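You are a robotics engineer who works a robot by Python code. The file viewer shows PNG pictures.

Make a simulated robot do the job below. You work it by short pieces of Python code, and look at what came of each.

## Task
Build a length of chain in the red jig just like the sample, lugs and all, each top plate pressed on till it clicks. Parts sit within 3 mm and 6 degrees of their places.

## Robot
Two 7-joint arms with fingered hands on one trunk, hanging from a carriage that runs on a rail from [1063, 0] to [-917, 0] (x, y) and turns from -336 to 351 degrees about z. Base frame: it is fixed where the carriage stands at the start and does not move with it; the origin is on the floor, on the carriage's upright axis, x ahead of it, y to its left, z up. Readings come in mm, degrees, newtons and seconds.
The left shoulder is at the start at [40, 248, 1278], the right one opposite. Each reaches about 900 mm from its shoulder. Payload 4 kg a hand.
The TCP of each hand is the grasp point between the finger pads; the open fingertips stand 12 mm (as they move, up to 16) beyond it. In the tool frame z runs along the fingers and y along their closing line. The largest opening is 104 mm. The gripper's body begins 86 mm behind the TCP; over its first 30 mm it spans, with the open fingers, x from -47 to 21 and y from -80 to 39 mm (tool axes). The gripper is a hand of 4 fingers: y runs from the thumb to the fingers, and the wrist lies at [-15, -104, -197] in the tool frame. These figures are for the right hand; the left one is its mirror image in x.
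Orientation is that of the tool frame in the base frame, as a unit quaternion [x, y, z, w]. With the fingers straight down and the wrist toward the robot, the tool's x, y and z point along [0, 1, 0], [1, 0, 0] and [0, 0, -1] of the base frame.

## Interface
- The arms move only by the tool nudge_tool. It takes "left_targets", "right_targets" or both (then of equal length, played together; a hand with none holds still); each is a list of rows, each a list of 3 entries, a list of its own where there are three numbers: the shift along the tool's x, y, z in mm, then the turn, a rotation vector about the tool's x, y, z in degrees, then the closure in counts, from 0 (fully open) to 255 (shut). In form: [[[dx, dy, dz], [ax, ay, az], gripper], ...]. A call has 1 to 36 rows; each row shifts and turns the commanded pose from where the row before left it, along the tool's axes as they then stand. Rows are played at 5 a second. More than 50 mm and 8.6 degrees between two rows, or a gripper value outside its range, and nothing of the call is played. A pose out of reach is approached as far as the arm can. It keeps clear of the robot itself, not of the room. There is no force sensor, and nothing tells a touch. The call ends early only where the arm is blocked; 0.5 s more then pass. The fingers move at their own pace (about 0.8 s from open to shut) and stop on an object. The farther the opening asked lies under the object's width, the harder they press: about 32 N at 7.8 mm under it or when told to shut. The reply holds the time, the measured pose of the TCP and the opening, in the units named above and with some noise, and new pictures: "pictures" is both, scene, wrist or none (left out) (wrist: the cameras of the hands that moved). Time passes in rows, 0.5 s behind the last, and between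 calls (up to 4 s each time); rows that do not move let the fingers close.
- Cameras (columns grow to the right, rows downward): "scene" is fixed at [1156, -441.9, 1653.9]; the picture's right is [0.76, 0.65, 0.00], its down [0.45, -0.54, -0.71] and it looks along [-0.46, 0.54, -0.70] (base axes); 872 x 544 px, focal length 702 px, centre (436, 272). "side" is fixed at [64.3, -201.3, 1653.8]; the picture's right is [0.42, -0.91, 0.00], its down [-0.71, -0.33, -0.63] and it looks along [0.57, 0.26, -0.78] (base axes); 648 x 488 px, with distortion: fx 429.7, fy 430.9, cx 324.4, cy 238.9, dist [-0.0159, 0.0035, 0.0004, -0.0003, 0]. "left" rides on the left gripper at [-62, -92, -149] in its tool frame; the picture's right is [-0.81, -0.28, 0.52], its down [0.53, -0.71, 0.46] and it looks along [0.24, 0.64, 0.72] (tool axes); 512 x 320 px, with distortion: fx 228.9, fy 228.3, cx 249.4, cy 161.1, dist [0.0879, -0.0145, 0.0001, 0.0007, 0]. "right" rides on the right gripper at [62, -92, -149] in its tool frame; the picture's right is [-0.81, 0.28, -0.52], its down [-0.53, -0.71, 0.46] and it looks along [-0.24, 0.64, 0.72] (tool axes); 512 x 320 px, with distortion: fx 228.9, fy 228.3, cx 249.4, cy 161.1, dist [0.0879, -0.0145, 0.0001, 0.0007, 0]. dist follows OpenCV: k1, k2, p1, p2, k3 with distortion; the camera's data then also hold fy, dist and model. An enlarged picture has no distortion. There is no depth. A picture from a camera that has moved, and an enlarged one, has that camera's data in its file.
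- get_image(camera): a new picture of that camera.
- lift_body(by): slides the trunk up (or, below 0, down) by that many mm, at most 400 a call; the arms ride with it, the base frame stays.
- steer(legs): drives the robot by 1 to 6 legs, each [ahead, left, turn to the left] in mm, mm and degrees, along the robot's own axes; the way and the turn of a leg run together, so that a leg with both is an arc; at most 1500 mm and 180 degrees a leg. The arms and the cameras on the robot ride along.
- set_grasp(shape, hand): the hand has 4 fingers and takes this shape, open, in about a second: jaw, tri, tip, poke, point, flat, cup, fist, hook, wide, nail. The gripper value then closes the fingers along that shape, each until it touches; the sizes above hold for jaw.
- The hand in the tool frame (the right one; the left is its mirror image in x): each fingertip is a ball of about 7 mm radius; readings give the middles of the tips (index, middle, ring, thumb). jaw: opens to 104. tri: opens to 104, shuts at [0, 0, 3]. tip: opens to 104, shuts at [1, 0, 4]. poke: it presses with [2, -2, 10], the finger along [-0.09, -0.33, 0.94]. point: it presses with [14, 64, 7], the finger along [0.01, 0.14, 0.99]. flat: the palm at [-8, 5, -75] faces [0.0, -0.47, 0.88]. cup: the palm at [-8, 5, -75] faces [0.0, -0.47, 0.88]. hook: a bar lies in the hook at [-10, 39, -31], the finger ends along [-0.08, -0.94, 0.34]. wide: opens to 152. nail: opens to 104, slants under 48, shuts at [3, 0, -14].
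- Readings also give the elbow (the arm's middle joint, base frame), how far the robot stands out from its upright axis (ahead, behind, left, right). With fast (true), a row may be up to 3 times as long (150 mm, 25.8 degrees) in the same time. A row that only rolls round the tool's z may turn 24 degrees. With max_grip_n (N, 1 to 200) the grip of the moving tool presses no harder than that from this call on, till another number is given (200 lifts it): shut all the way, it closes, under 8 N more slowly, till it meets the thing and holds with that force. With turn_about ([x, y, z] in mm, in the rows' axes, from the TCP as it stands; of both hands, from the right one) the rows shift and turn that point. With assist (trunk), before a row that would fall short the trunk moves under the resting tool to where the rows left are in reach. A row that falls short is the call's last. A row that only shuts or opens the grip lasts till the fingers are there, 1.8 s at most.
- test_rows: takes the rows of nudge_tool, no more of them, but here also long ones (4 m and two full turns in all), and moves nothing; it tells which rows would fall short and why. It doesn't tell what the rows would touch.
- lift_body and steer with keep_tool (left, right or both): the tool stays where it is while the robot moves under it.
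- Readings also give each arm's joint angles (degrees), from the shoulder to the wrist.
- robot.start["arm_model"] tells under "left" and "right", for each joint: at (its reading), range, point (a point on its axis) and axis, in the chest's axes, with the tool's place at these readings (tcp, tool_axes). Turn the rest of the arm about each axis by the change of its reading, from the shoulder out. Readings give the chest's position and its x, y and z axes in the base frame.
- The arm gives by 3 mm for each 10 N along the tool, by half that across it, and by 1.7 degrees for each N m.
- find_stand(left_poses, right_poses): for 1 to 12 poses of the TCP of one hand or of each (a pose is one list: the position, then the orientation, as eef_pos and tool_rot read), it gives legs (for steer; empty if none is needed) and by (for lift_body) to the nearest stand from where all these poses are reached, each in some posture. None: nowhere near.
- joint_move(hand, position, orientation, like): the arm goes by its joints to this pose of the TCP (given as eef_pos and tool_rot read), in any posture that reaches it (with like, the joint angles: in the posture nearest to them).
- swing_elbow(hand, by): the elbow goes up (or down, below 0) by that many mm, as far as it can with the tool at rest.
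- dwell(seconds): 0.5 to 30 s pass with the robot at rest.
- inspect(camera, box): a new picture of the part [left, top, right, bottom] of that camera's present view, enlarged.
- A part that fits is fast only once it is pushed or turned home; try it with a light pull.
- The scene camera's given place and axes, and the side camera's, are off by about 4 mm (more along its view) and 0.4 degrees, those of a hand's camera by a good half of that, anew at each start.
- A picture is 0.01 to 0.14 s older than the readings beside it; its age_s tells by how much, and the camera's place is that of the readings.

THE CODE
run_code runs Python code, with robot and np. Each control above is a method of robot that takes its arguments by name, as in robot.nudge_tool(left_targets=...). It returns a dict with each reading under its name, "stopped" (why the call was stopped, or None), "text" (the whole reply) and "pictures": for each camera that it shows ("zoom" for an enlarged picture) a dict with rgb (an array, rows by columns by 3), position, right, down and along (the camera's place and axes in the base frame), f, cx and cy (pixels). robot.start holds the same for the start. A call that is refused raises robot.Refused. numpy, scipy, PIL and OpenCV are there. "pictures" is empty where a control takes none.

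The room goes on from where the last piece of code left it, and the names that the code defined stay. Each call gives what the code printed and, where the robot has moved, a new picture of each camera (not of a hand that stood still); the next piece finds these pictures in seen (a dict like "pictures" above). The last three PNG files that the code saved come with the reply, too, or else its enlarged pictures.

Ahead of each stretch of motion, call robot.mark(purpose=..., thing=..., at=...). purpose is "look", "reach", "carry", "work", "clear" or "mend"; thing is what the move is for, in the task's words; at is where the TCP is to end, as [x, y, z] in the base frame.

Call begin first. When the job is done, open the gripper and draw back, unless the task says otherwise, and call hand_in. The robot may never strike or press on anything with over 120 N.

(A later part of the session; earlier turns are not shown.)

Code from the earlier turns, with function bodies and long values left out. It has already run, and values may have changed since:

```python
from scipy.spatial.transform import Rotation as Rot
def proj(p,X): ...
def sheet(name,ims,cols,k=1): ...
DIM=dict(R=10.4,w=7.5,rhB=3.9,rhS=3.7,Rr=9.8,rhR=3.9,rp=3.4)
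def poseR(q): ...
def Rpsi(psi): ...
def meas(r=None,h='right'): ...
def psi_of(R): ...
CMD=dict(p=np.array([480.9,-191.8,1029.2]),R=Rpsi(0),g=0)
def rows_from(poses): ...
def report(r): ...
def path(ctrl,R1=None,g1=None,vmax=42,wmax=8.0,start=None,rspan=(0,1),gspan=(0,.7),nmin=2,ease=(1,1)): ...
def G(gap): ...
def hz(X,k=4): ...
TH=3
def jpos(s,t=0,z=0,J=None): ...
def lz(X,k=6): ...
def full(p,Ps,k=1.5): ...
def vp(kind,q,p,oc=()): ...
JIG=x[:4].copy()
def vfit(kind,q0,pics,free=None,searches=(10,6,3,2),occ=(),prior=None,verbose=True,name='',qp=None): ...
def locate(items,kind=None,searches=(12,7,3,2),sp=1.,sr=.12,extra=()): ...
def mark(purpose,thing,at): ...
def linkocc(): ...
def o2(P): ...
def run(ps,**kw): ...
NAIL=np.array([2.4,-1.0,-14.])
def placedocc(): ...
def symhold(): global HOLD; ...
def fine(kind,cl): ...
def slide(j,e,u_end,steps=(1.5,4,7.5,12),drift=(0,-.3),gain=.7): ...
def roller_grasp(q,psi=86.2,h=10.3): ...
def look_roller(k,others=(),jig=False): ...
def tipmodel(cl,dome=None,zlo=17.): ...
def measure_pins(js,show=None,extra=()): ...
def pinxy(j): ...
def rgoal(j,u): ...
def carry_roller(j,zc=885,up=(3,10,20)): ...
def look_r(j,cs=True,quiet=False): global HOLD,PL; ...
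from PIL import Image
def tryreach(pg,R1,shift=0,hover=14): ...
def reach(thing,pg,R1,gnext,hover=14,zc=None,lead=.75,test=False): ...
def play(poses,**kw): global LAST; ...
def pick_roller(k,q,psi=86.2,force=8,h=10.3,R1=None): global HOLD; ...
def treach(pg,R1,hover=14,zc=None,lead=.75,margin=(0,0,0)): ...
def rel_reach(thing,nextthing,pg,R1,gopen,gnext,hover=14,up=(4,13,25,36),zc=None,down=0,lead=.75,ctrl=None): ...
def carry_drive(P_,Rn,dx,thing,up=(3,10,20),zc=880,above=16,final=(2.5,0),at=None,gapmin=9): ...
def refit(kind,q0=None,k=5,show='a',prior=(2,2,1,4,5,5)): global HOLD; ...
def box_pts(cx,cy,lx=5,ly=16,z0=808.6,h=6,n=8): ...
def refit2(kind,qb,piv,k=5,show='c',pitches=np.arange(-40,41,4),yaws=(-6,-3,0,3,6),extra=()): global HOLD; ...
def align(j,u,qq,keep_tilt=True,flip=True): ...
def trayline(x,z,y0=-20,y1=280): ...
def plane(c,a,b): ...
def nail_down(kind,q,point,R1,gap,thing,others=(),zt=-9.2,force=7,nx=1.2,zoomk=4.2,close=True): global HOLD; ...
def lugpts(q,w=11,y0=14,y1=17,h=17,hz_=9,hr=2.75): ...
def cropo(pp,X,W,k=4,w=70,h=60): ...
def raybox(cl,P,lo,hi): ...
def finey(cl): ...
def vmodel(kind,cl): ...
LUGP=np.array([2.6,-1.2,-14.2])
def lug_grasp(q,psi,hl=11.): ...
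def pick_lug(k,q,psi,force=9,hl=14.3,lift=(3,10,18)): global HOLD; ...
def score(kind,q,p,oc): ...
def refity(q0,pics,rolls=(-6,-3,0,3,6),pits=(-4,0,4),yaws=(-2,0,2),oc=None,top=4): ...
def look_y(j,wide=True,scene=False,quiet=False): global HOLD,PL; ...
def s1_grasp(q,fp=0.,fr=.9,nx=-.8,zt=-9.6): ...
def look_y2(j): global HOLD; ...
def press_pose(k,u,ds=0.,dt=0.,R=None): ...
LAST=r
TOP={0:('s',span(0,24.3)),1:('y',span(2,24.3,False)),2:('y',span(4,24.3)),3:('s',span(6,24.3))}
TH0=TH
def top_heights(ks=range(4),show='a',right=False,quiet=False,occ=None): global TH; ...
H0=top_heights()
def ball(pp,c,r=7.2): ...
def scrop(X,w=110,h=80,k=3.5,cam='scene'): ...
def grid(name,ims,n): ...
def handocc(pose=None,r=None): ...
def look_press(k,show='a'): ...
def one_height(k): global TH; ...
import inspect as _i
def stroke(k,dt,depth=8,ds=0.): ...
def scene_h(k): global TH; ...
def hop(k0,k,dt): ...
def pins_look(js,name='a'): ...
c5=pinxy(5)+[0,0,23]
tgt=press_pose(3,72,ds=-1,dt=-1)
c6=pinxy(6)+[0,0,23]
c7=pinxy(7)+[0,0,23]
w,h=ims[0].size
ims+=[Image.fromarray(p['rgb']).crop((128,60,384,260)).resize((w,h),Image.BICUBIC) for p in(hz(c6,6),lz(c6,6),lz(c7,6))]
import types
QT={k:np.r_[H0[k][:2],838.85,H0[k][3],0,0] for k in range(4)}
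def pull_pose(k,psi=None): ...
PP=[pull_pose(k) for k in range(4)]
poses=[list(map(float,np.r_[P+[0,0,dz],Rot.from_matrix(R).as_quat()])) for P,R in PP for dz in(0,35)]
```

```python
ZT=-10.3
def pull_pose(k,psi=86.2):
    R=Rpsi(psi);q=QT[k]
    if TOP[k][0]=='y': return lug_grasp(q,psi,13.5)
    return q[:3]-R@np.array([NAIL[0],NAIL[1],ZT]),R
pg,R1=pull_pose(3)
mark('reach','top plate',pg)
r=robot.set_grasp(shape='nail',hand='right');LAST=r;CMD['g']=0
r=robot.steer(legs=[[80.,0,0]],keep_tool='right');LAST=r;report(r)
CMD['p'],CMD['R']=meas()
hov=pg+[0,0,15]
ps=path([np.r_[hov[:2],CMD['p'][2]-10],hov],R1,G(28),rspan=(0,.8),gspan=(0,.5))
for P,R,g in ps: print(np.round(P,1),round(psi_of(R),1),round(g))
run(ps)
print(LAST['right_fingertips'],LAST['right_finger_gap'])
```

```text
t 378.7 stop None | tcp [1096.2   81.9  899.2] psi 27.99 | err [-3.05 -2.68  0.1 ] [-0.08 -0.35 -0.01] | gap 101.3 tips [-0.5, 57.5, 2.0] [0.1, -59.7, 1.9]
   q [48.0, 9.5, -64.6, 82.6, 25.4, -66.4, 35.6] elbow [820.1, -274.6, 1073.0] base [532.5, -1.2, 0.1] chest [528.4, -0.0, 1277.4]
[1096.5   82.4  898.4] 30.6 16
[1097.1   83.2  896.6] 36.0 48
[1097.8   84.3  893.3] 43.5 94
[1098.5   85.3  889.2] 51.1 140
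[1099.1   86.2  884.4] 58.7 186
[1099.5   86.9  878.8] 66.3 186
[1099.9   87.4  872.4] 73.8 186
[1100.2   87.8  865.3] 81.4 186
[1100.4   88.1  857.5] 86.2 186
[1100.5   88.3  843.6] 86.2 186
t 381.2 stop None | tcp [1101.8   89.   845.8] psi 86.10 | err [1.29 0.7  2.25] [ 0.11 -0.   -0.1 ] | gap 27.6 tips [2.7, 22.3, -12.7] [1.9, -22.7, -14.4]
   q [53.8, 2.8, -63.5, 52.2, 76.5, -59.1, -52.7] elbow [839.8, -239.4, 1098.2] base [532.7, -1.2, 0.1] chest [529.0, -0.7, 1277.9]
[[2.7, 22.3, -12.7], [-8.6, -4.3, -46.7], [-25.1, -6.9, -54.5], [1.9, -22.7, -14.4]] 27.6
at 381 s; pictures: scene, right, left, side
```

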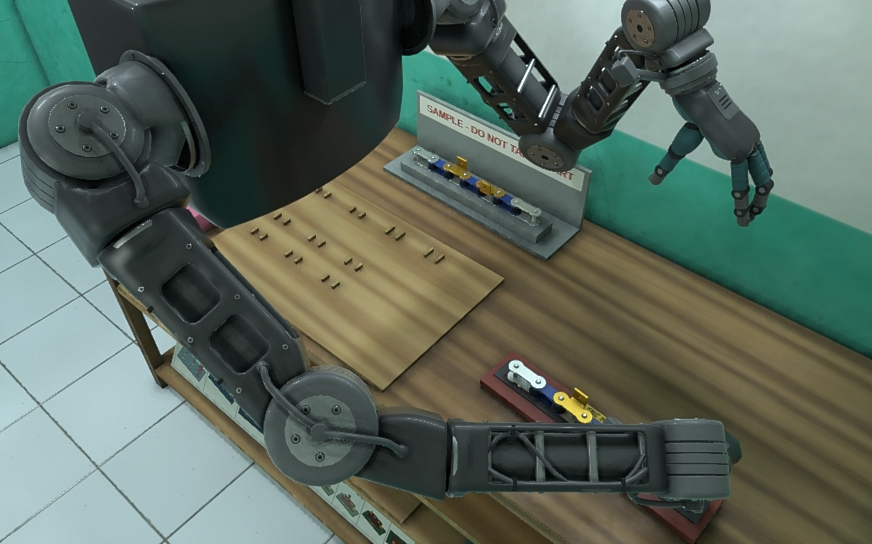

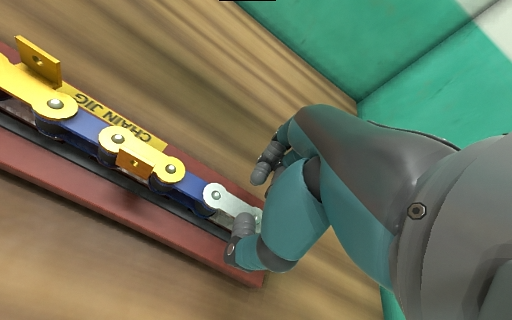

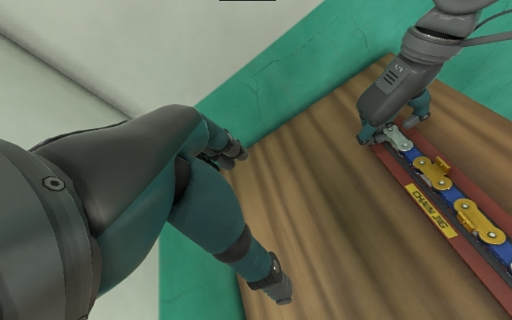

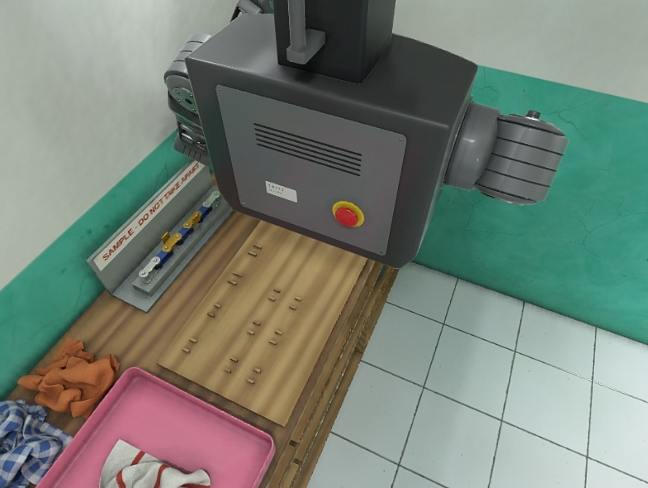

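```python
def topocc():
    o=[]
    for k in range(4):
        a,b=pinxy(2*k)+[0,0,21],pinxy(2*k+1)+[0,0,21];o.append((a,b,11.5))
        if TOP[k][0]=='y':
            M=poseR(QT[k])
            for h in(3,12): o.append((QT[k][:3]+M@[-9,15.5,h],QT[k][:3]+M@[9,15.5,h],6.5))
    return o
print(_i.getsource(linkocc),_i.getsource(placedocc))
def anchor_here(k):
    s=-120+80*k
    pics=[hz(jpos(np.clip(s+d,-150,150)),3) for d in(-110,-55,0)]
    x=locate([('J',JIG,p) for p in pics],extra=linkocc()+placedocc()+topocc(),sp=2.)
    global TH
    TH=2.5;kd=TOP[k][0];p=hz(QT[k][:3]+poseR(JIG)@[-8,0,0],4)
    oc=handocc()+[(pinxy(i)+[0,0,22],pinxy(i)+[0,0,23.5],4.) for i in(2*k,2*k+1)]
    q=vfit(kd,QT[k],[p],occ=oc,prior=(2,2,.1,1,.3,.3),searches=(8,4,2));im=full(p,[vp(kd,q,p,oc)],1.8);TH=TH0
    print('plate seen - known',q-QT[k]);return q,im
q,im=anchor_here(3);sheet('a',[im],1);print(CMD['p']-pg)
```

```text
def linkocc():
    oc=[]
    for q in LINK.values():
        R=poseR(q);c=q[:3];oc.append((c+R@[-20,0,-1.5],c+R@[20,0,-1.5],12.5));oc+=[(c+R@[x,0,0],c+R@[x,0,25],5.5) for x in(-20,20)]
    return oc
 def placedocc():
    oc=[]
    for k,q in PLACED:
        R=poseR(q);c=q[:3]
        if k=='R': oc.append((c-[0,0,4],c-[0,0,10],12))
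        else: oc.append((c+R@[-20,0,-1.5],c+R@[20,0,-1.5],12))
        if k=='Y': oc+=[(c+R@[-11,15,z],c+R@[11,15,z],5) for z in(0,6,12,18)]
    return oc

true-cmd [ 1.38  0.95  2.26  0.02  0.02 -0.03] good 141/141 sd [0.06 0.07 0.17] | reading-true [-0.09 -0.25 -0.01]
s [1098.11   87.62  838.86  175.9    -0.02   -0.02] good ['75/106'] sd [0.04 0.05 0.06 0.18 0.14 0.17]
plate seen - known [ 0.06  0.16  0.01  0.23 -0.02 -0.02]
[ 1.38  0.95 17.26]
at 381 s; pictures: a.png
```

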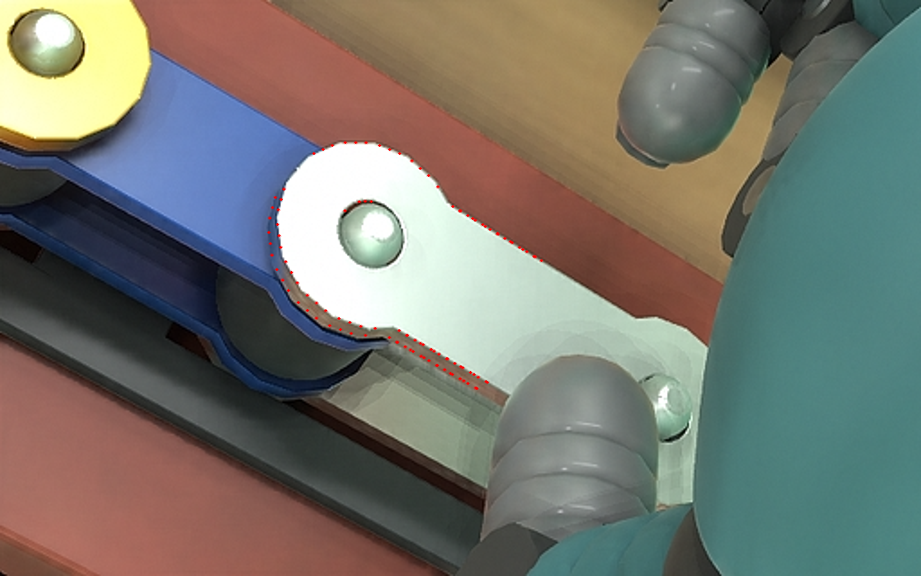

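```python
def pinch(k,force=6):
    pg,R1=pull_pose(k);d=CMD['p']-pg;mark('reach','top plate',pg)
    r=run([(pg+d*[a,a,b],R1,CMD['g']) for a,b in((.2,.7),(0,.3),(0,.08),(0,0))]+[(pg,R1,255)],max_grip_n=force)
    print(r['right_fingertips'])
def snap(k):
    j=2*k
    return dict(h=hz(pinxy(j)+[0,0,13]+poseR(JIG)@[8,0,0],4.2),l=lz(QT[k][:3]-[0,0,10],5),s=scrop(QT[k][:3]-[0,0,8],160,100,2))
def row(s): return [Image.fromarray(s['h']['rgb']).resize((640,400),Image.BICUBIC),Image.fromarray(s['l']['rgb']).resize((640,400),Image.BICUBIC),s['s']]
def state(k):
    """heights of the top plate and of the pin link's own plate, from the hand camera anchored on the jig"""
    global TH
    keep=(CMD['p'].copy(),CMD['R'].copy());s=-120+80*k
    pics=[hz(jpos(np.clip(s+d,-150,150)),3) for d in(-110,-55,0)]
    locate([('J',JIG,p) for p in pics],extra=linkocc()+placedocc()+topocc(),sp=2.)
    TH=2.5;kd=TOP[k][0];p=hz(QT[k][:3]+poseR(JIG)@[-8,0,0],4)
    oc=handocc()+[(pinxy(i)+[0,0,22],pinxy(i)+[0,0,23.5],4.) for i in(2*k,2*k+1)]
    q=vfit(kd,QT[k]+[0,0,max(0,CMD['p'][2]-pull_pose(k)[0][2]) if CMD['g']==255 else 0,0,0,0],[p],occ=oc,prior=(.3,.3,3,1,2,2),searches=(10,6,3,2));TH=TH0
    print('top plate - rest',np.round(q-QT[k],2),'hand - grasp',CMD['p']-pull_pose(k)[0])
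    return q
S_a=snap(3)
pinch(3)
S_b=snap(3);grid('a',row(S_a)+row(S_b),3)
state(3)
```

```text
t 383.8 stop None | tcp [1101.9   88.2  827.5] psi 86.10 | err [ 1.39 -0.1  -1.05] [ 0.   0.  -0.1] | gap 11.1 tips [2.6, 12.7, -12.2] [3.0, -14.8, -14.3]
   q [52.7, 1.8, -63.4, 49.5, 76.5, -57.7, -55.1] elbow [835.3, -232.4, 1092.2] base [532.7, -1.2, 0.1] chest [528.9, -0.7, 1278.0]
[[2.6, 12.7, -12.2], [-9.2, -3.6, -52.1], [-24.8, -7.2, -59.9], [3.0, -14.8, -14.3]]
true-cmd [ 0.29 -0.66 -1.38 -0.01  0.02 -0.06] good 122/123 sd [0.12 0.08 0.16] | reading-true [1.1  0.56 0.33]
s [1098.2    87.34  839.29  175.79   -0.07   -0.02] good ['49/68'] sd [0.08 0.16 0.27 0.37 0.3  0.45]
top plate - rest [ 0.16 -0.12  0.44  0.13 -0.07 -0.02] hand - grasp [ 0.29 -0.66 -1.38]
at 384 s; pictures: scene, right, side, a.png
```

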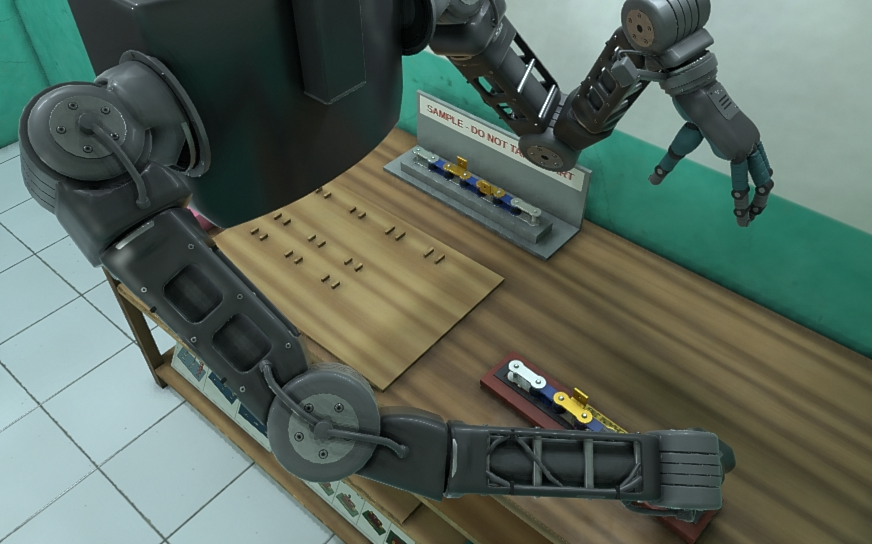

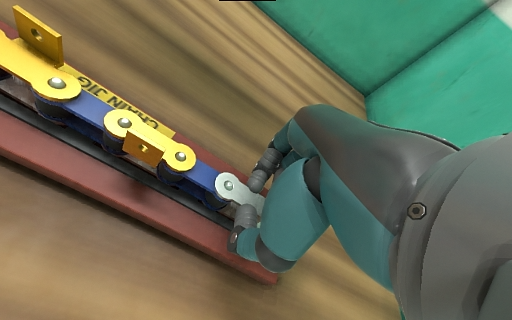

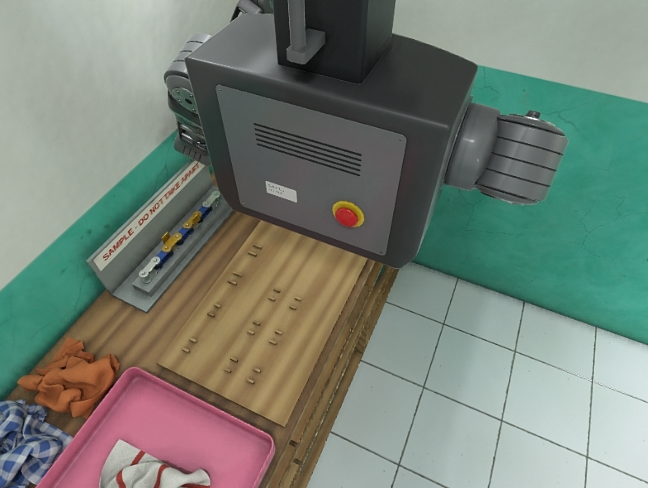

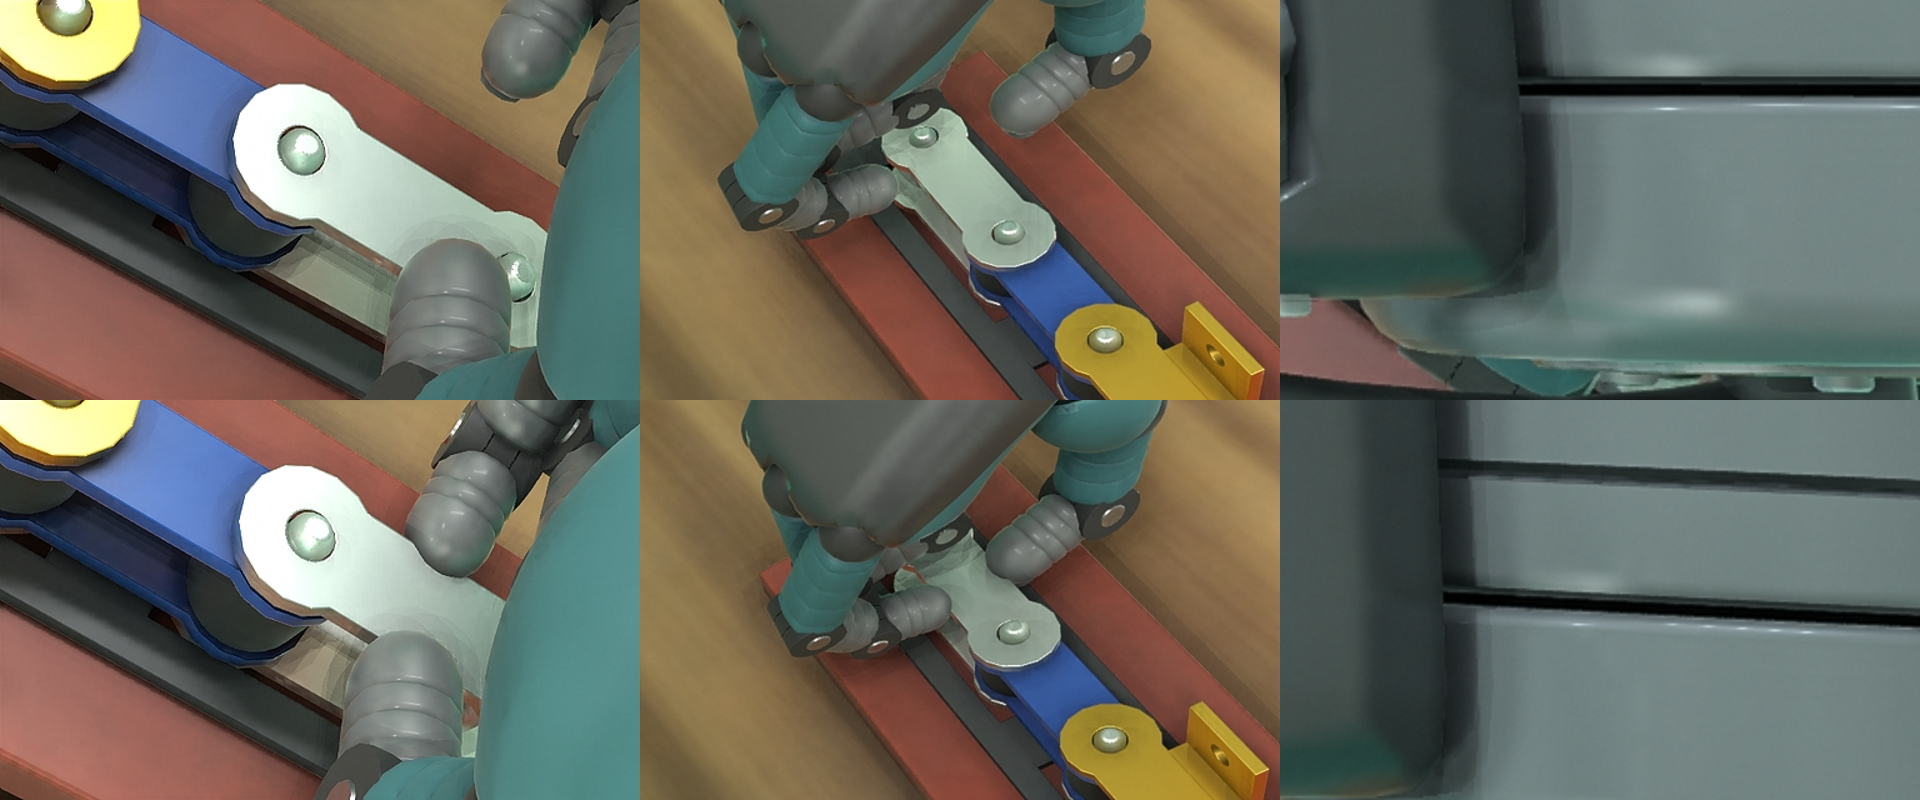

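```python
def pull(k,up=3.):
    global PB
    PB=(CMD['p'].copy(),CMD['R'].copy());mark('work','top plate',PB[0]+[0,0,up])
    play([(PB[0]+[0,0,z],PB[1],255) for z in(up*.5,up)])
pull(3)
PU=CMD['p'].copy()
S_c=snap(3)
def zrow(k,j):
    c=pinxy(j)+[0,0,12]
    return [Image.fromarray(p['rgb']).resize((640,400),Image.BICUBIC) for p in(hz(c,6),lz(c,6))]
grid('a',row(S_b)[:2]+row(S_c)[:2],2)
state(3);print(CMD['p']-PU)
```

```text
t 384.5 stop None | tcp [1101.    87.9  828.9] psi 86.10 | err [ 0.2   0.26 -1.27] [ 0.01 -0.02 -0.04] | gap 10.4 tips [2.6, 12.7, -12.2] [3.0, -14.8, -14.3]
   q [52.8, 2.0, -63.4, 50.0, 76.4, -57.9, -54.8] elbow [836.8, -232.5, 1094.3] base [532.7, -1.2, 0.1] chest [528.8, -0.8, 1277.9]
true-cmd [-0.21 -0.33 -1.16 -0.    0.   -0.01] good 128/129 sd [0.09 0.08 0.16] | reading-true [ 0.41  0.59 -0.12]
s [1098.2    87.23  838.99  176.55   -2.83    0.07] good ['47/67'] sd [0.08 0.16 0.28 0.37 0.33 0.46]
top plate - rest [ 0.15 -0.23  0.14  0.89 -2.83  0.07] hand - grasp [ 0.08 -0.99  0.47]
[-0.21 -0.33 -1.16]
at 385 s; pictures: scene, side, a.png
```

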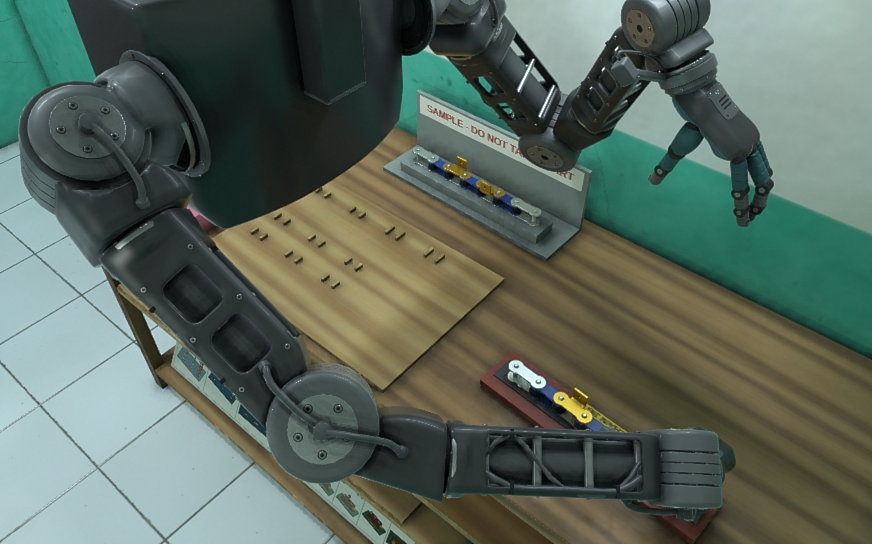

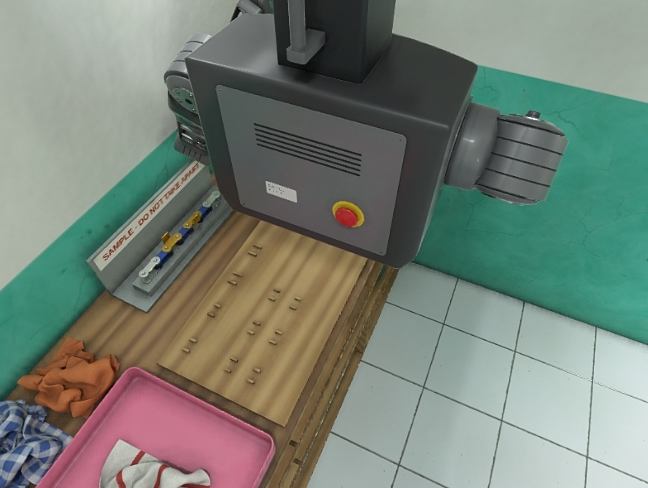

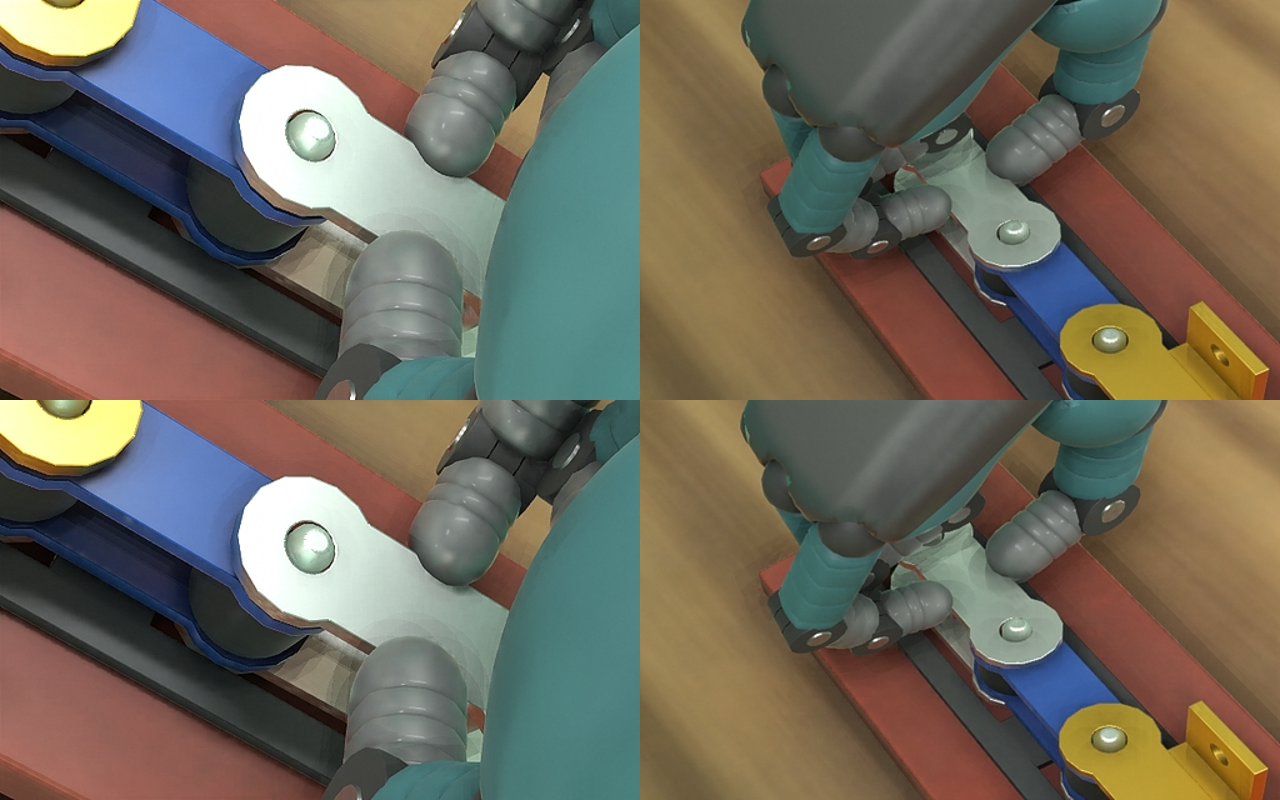

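```python
P1=CMD['p'].copy();R1=CMD['R'].copy()
play([(P1+[0,0,2.],R1,255)])
PU=CMD['p'].copy()
S_d=snap(3)
c=pinxy(6)+[0,0,12]
grid('a',row(S_b)[:2]+row(S_d)[:2],2)
state(3);print(CMD['p']-PU)
```

```text
t 385.2 stop None | tcp [1100.9   88.5  831.1] psi 86.10 | err [0.31 1.19 0.08] [ 0.01 -0.02 -0.03] | gap 10.0 tips [2.4, 10.6, -13.6] [2.5, -14.7, -15.2]
   q [53.0, 2.0, -63.3, 50.1, 76.4, -58.1, -54.5] elbow [838.1, -231.0, 1094.4] base [532.7, -1.2, 0.1] chest [528.8, -0.7, 1277.9]
true-cmd [ 0.73  0.71  0.78  0.01  0.01 -0.01] good 127/128 sd [0.07 0.07 0.16] | reading-true [-0.42  0.48 -0.69]
s [1098.36   87.2   840.67  176.83   -0.83    0.95] good ['52/72'] sd [0.08 0.16 0.28 0.36 0.32 0.47]
top plate - rest [ 0.31 -0.27  1.82  1.17 -0.83  0.95] hand - grasp [ 0.81 -0.28  3.24]
[0.73 0.71 0.78]
at 385 s; pictures: scene, side, a.png
```

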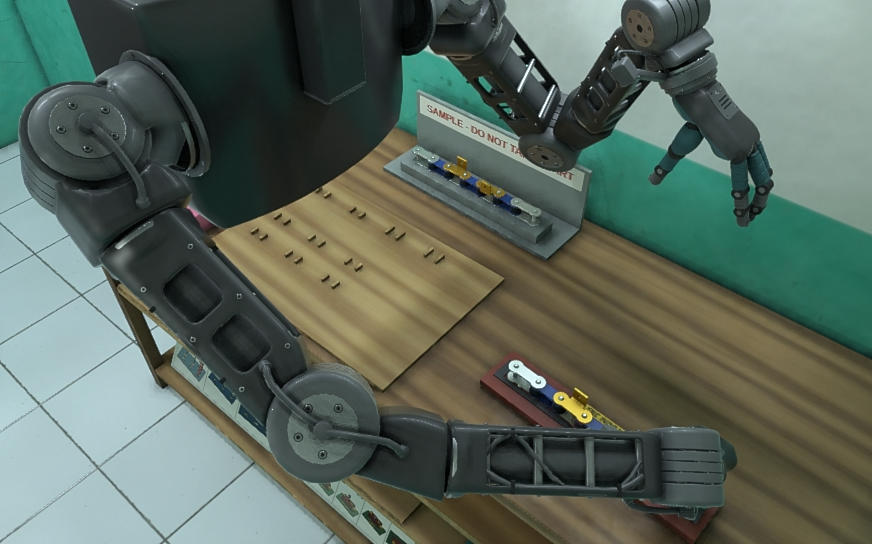

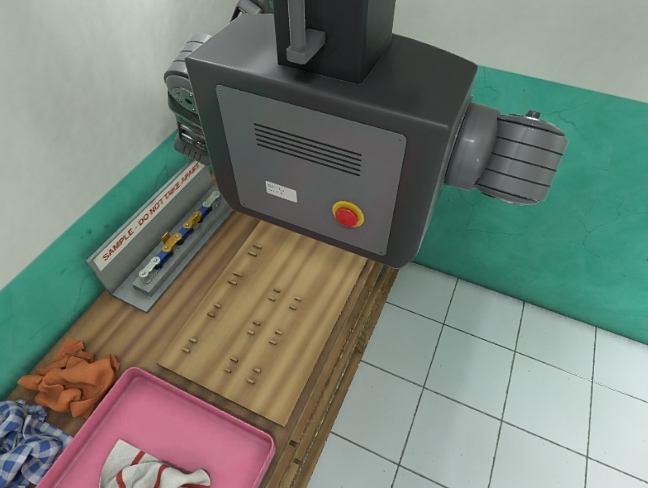

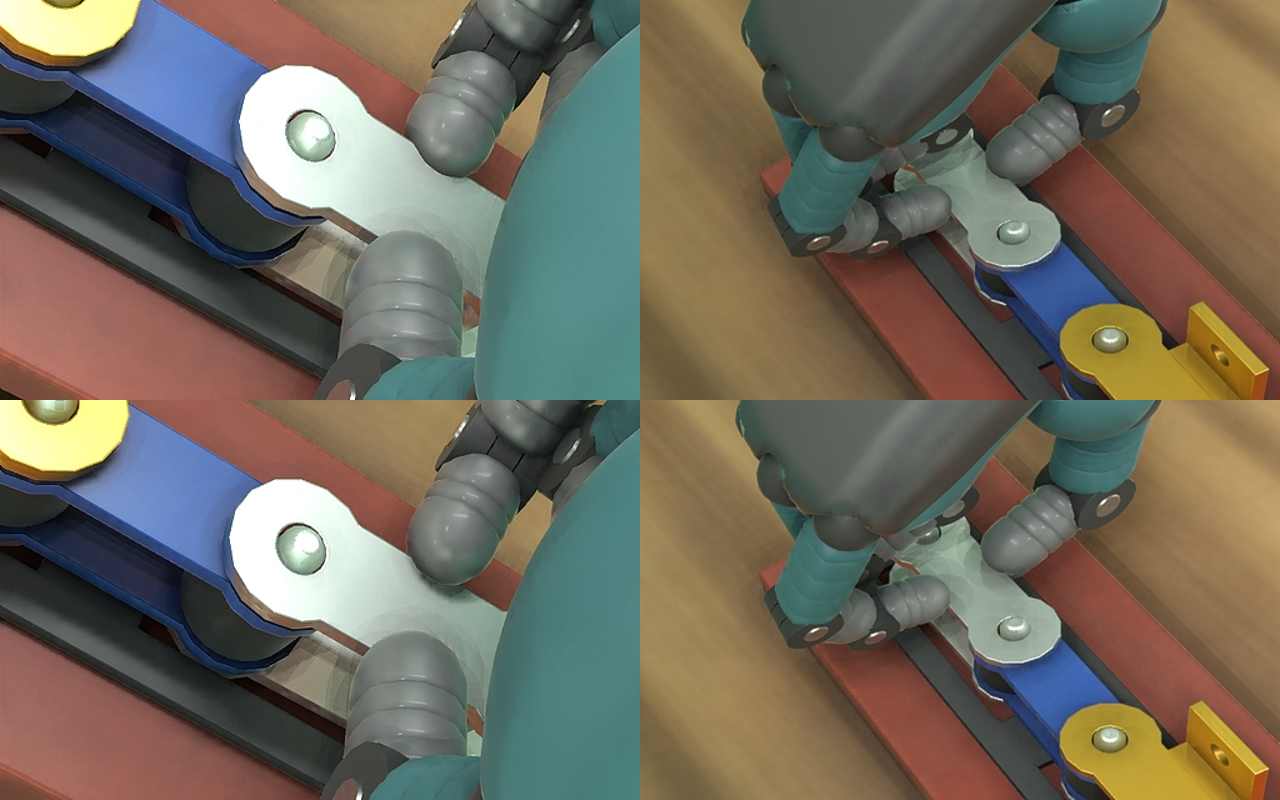

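```python
ZT=-9.5
def pull_pose(k,psi=86.2):
    R=Rpsi(psi);q=QT[k];c=q[:3]+(poseR(q)@[0,5.,0] if TOP[k][0]=='y' else 0)
    return c-R@np.array([NAIL[0],NAIL[1],ZT]),R
def gapfor(k): return 40 if TOP[k][0]=='y' else 28
def down_and_next(k,kn,down):
    p0=CMD['p']-[0,0,down];R0=CMD['R'];go=G(gapfor(k))
    a=[(CMD['p']-[0,0,down*.6],R0,255),(p0,R0,255),(p0,R0,go)]
    pg,R1=pull_pose(kn);hov=pg+[0,0,24 if TOP[kn][0]=='y' else 15];zc=pg[2]+44
    u=[(p0+[0,0,z],R0,go) for z in(5,16,27)]
    b=path([np.r_[p0[:2],zc],np.r_[hov[:2],zc],hov],R1,G(gapfor(kn)),start=u[-1],vmax=30,ease=(0,1))
    for P,R,g in a+u+b: print(np.round((P-JIG[:3])@poseR(JIG),1),round(g))
    t=robot.test_rows(right_targets=rows_from(a+u+b+[(pg,R1,b[-1][2])]))['text']
    if 'every row' not in t: raise RuntimeError(t)
    mark('clear','top plate',p0+[0,0,27]);play(a);mark('reach','top plate',pg);play(u+b)
down_and_next(3,2,3.6)
q,im=anchor_here(2);print(CMD['p']-pull_pose(2)[0])
pl=lz(QT[3][:3]-[0,0,10],5)
sheet('a',[im,Image.fromarray(pl['rgb']).resize(im.size,Image.BICUBIC)],2)
```

```text
[123.    1.2  13.1] 255
[123.    1.2  11.7] 255
[123.    1.2  11.7] 186
[123.    1.2  16.7] 186
[123.    1.2  27.7] 186
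[123.    1.2  38.7] 186
[105.1   0.1  50.2] 176
[82.6 -1.2 52.1] 166
[60.  -2.5 49.7] 157
[45.5 -3.4 43.6] 157
[41.8 -3.6 36.9] 157
t 387.0 stop None | tcp [1099.7   87.6  828.1] psi 86.10 | err [-1.62 -0.42 -0.09] [ 0.   -0.03 -0.02] | gap 29.4 tips [2.0, 21.8, -14.0] [1.4, -21.7, -15.9]
   q [52.7, 1.9, -63.3, 49.8, 76.4, -57.9, -54.9] elbow [837.3, -232.3, 1091.7] base [532.7, -1.2, 0.1] chest [528.9, -0.7, 1277.9]
t 389.2 stop None | tcp [1018.4   87.8  853.4] psi 86.10 | err [-1.55 -0.76  0.05] [ 0.    0.11 -0.1 ] | gap 40.4 tips [2.1, 27.4, -14.1] [2.0, -27.7, -14.9]
   q [48.0, 14.0, -68.3, 78.8, 68.9, -58.1, -35.0] elbow [814.9, -301.2, 1074.5] base [532.7, -1.2, 0.1] chest [528.9, -0.7, 1277.9]
true-cmd [-0.95  0.23  0.1   0.01  0.03 -0.07] good 169/169 sd [0.1  0.07 0.16] | reading-true [-0.59 -1.   -0.05]
y [1018.53   92.65  838.86  176.51    0.03   -0.11] good ['88/104'] sd [0.04 0.06 0.06 0.15 0.13 0.13]
plate seen - known [ 0.73 -0.06  0.01  0.21  0.03 -0.11]
[-0.95  0.23 24.1 ]
Traceback (most recent call last):
  File "code191", line 19, in <module>
    sheet('a',[im,Image.fromarray(pl['rgb']).resize(im.size,Image.BICUBIC)],2)
                  ~~~~~~~~~~~~~~~~~~~~~~~~~~~~~~~~~^^^^^^^^^^^^^^^^^^^^^^^
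TypeError: 'int' object is not iterable
at 389 s; pictures: scene, right, side, 1443_zoom.png, 1444_zoom.png, 1445_zoom.png
```

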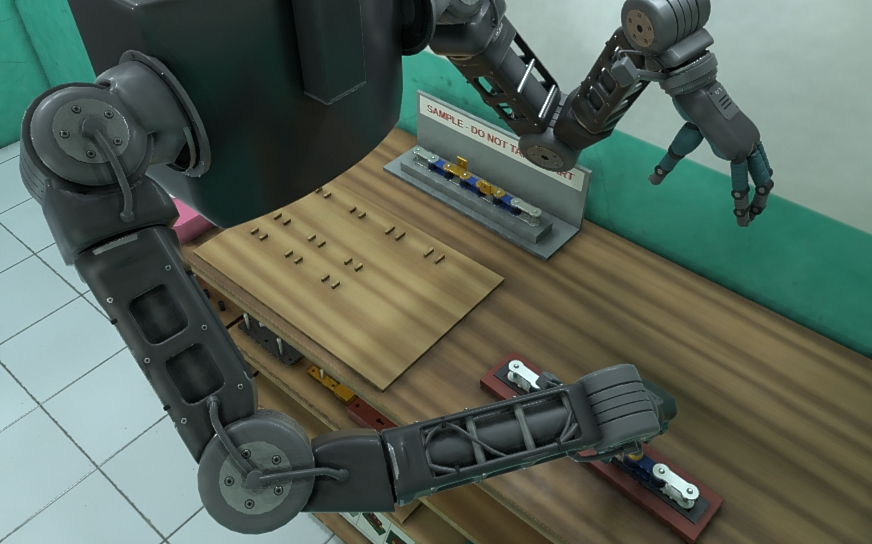

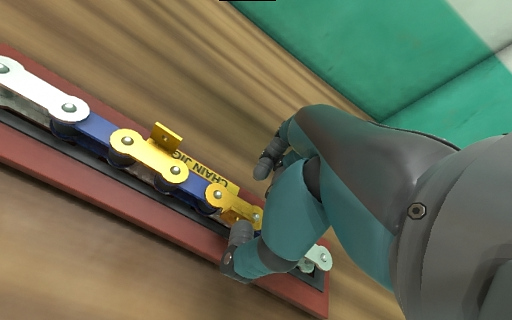

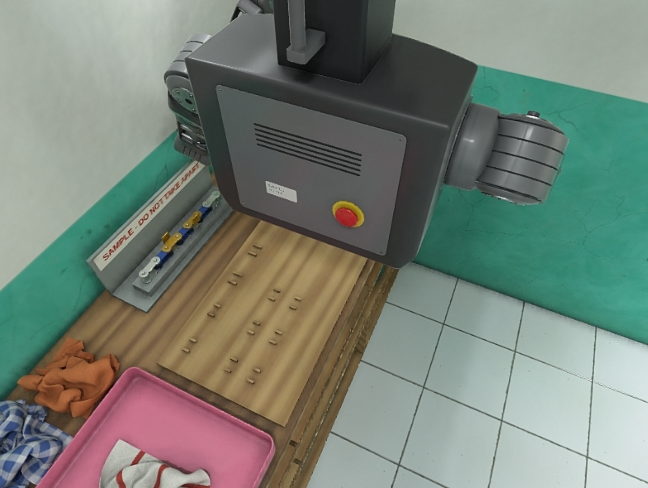

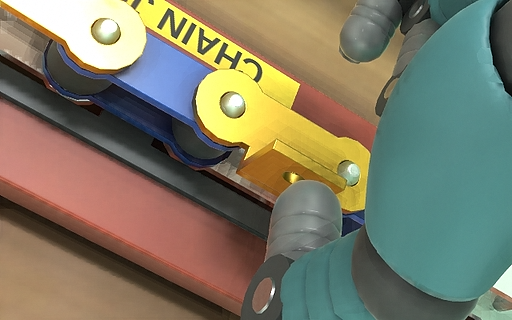

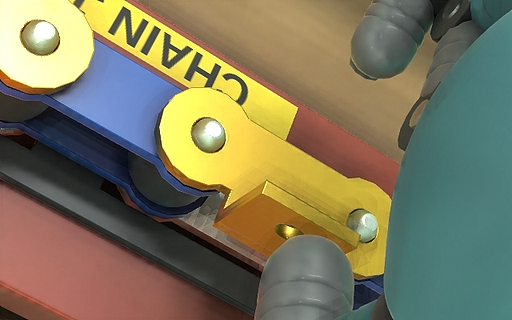

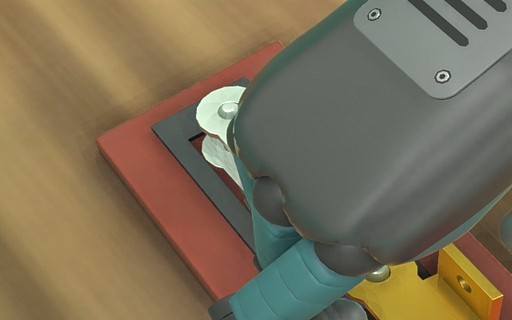

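```python
scene_h(3)
Pm,Rm=CMD['p'],CMD['R']
X=Pm+Rm@[-10,12,-32]
pl=lz(X,5);ph=hz(X,3.5)
def draw(p,pts,k=1.8):
    from PIL import ImageDraw
    im=Image.fromarray(p['rgb']).resize((int(512*k),int(320*k)),Image.BICUBIC);d=ImageDraw.Draw(im)
    for P,col in pts:
        for uv in proj(p,P): d.ellipse([uv[0]*k-1.5,uv[1]*k-1.5,uv[0]*k+1.5,uv[1]*k+1.5],fill=col)
    return im
# the lug as it would stand in the tool frame at the pinch, for links 2 and 1
def lug_in_hand(k):
    pg,R=pull_pose(k);return (lugpts(QT[k])-pg)@R@Rm.T+Pm
pts=[(lug_in_hand(2),(255,0,0)),(lug_in_hand(1),(0,255,255))]
grid('a',[draw(pl,pts),draw(ph,pts)],2)
grid('b',[scrop(QT[3][:3]-[0,0,8],190,130,2.4)],1)
```

```text
s [1098.04   87.46  839.29  175.83   -0.76    1.01] good ['168/198'] sd [0.01 0.01 0.03 0.16 0.16 0.24]
3 [-0.01 -0.   -0.84  0.16 -0.2   1.1 ]
at 389 s; pictures: a.png, b.png
```

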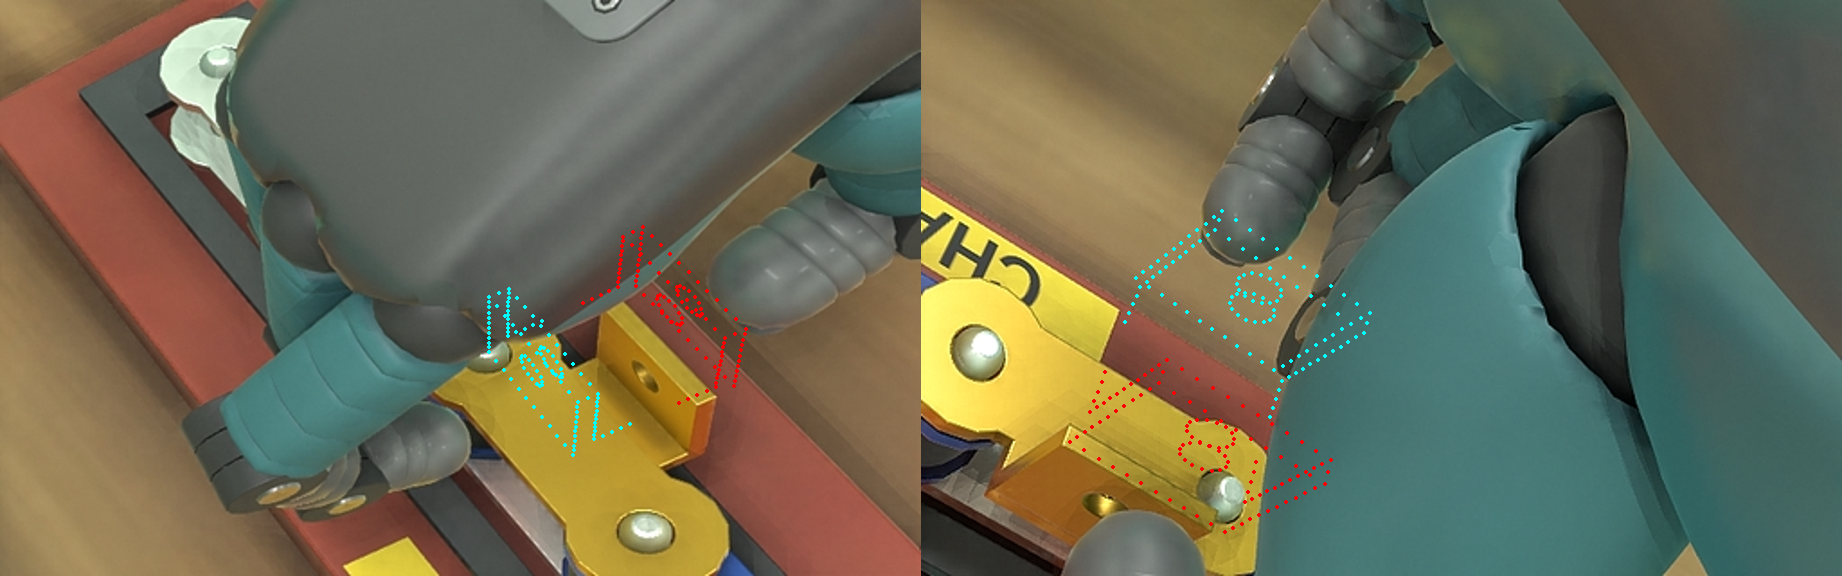

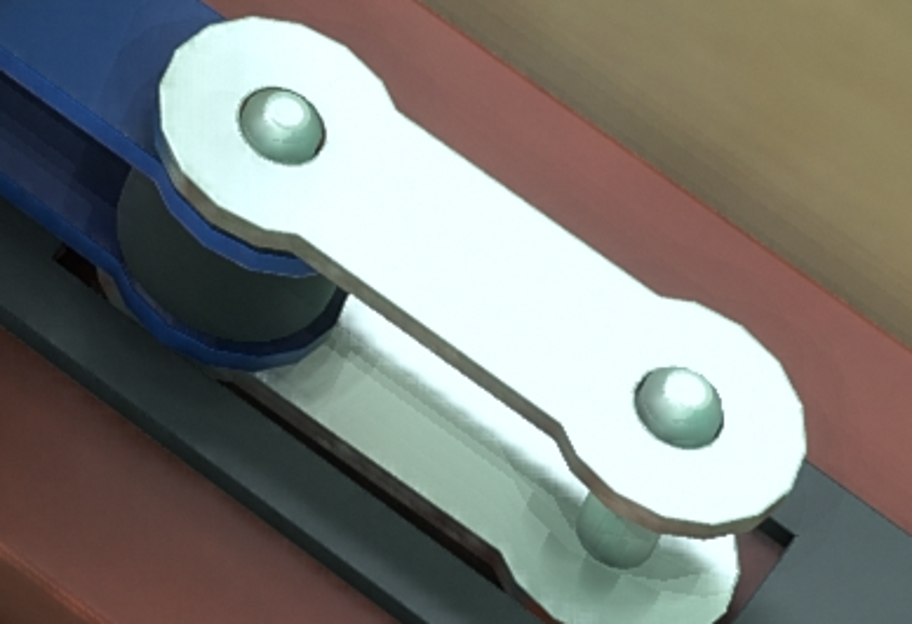

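```python
QT[2][:2]+=[.5,0]
pinch(2)
S_b=snap(2)
state(2)
assert 16<LAST['right_finger_gap']<27
pull(2,4.);PU=CMD['p'].copy()
S_d=snap(2);grid('a',row(S_b)[:2]+row(S_d)[:2],2)
state(2);print(CMD['p']-PU)
```

```text
t 391.9 stop None | tcp [1020.2   88.1  830.3] psi 86.10 | err [-0.25 -0.46  0.95] [ 0.12  0.11 -0.1 ] | gap 18.9 tips [2.8, 16.9, -13.0] [2.4, -19.0, -16.2]
   q [46.7, 12.9, -68.6, 75.4, 69.0, -56.2, -37.9] elbow [813.2, -294.2, 1063.3] base [532.7, -1.2, 0.1] chest [529.0, -0.7, 1277.9]
[[2.8, 16.9, -13.0], [-9.5, -3.0, -51.5], [-24.9, -7.7, -60.4], [2.4, -19.0, -16.2]]
true-cmd [-0.01 -0.21  0.65  0.01  0.03 -0.06] good 134/135 sd [0.6  0.09 0.15] | reading-true [-0.23 -0.25  0.3 ]
y [1018.07   92.69  838.7   176.95   -0.08   -0.33] good ['74/88'] sd [0.07 0.14 0.21 0.16 0.18 0.19]
top plate - rest [-0.24 -0.02 -0.15  0.65 -0.08 -0.33] hand - grasp [-0.01 -0.21  0.65]
t 392.8 stop None | tcp [1021.8   87.5  832.9] psi 86.22 | err [ 1.37 -0.85 -1.1 ] [ 0.11 -0.04  0.08] | gap 13.4 tips [4.2, 9.1, -15.1] [2.4, -16.8, -15.9]
   q [46.9, 13.1, -68.5, 75.9, 69.0, -56.5, -37.5] elbow [812.5, -292.3, 1066.4] base [532.7, -1.2, 0.1] chest [528.9, -0.9, 1277.9]
true-cmd [-0.11 -1.66  0.57  0.01 -0.01  0.02] good 145/145 sd [0.6  0.09 0.16] | reading-true [ 1.48  0.81 -1.67]
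y [1017.88   93.05  844.2   174.72    0.41   -0.93] good ['47/89'] sd [0.08 0.16 0.24 0.27 0.36 0.28]
top plate - rest [-0.43  0.33  5.35 -1.59  0.41 -0.93] hand - grasp [-0.12 -1.87  5.22]
[-0.11 -1.66  0.57]
at 394 s; pictures: scene, right, side, a.png
```

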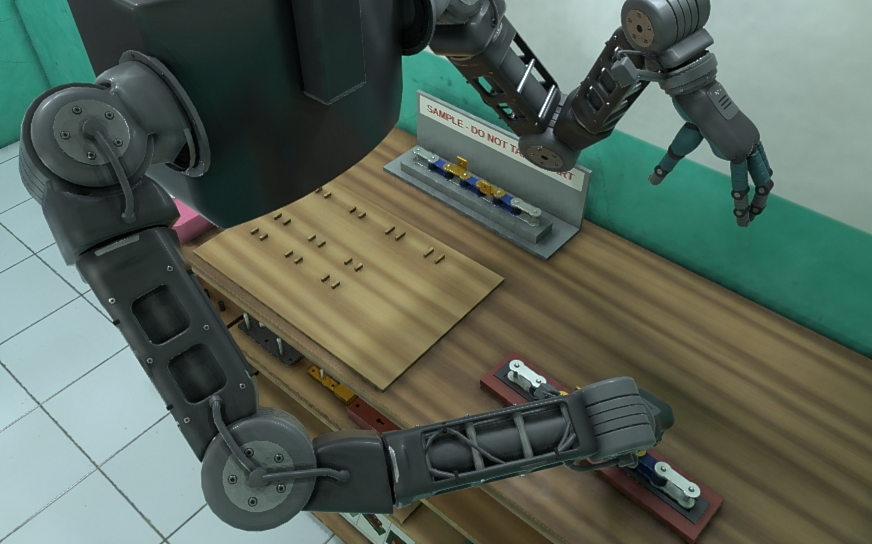

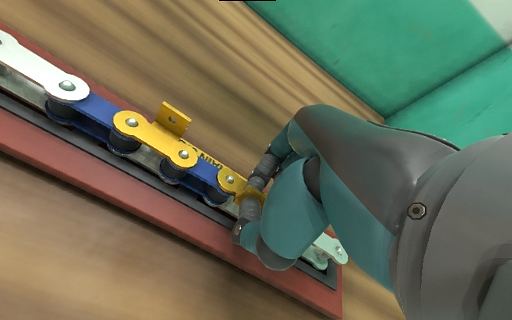

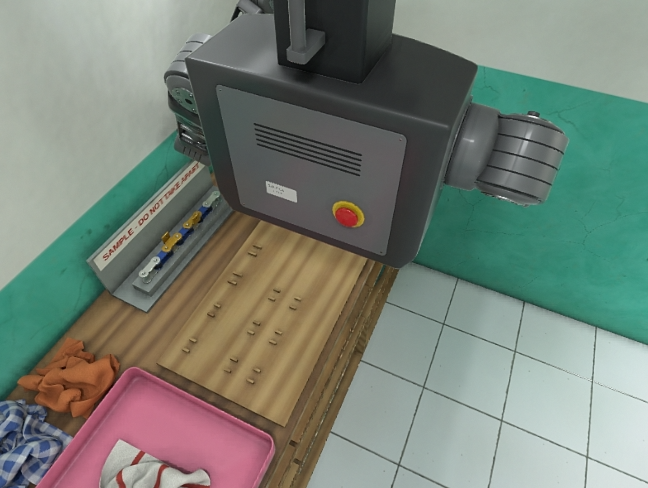

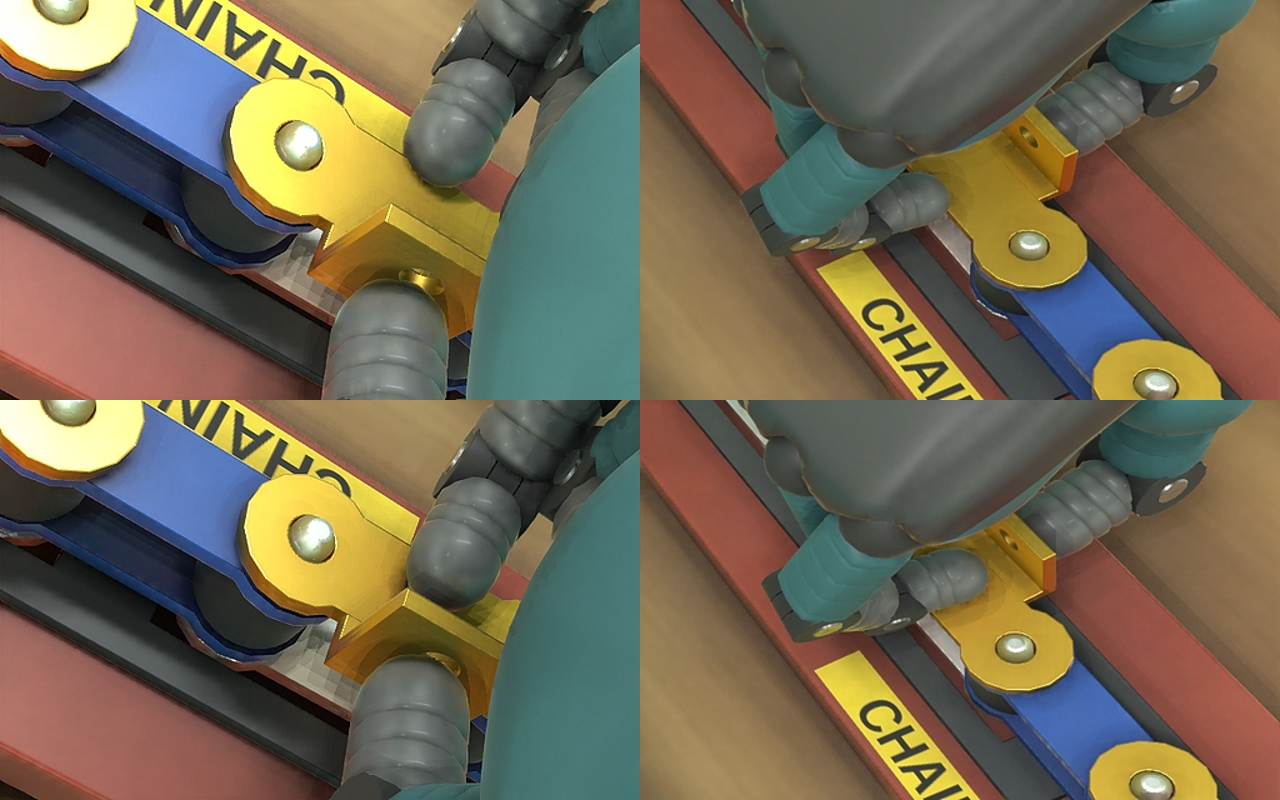

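```python
ims=[]
for k in range(4):
    ims.append(Image.fromarray(lz(QT[k][:3]-[0,0,10],4)['rgb']).resize((640,400),Image.BICUBIC))
ims+=[scrop(QT[0][:3]-[0,0,8],200,125,1.6),scrop(QT[3][:3]-[0,0,8],200,125,1.6)]
for X in (jpos(-120),jpos(-40),jpos(20)):
    ims.append(Image.fromarray(hz(X+[0,0,10],3)['rgb']).resize((640,400),Image.BICUBIC))
grid('a',ims,3)
r=robot.get_image(camera='right');print(r['text'][:900])
```

```text
taken
at 400 s; pictures: a.png
```

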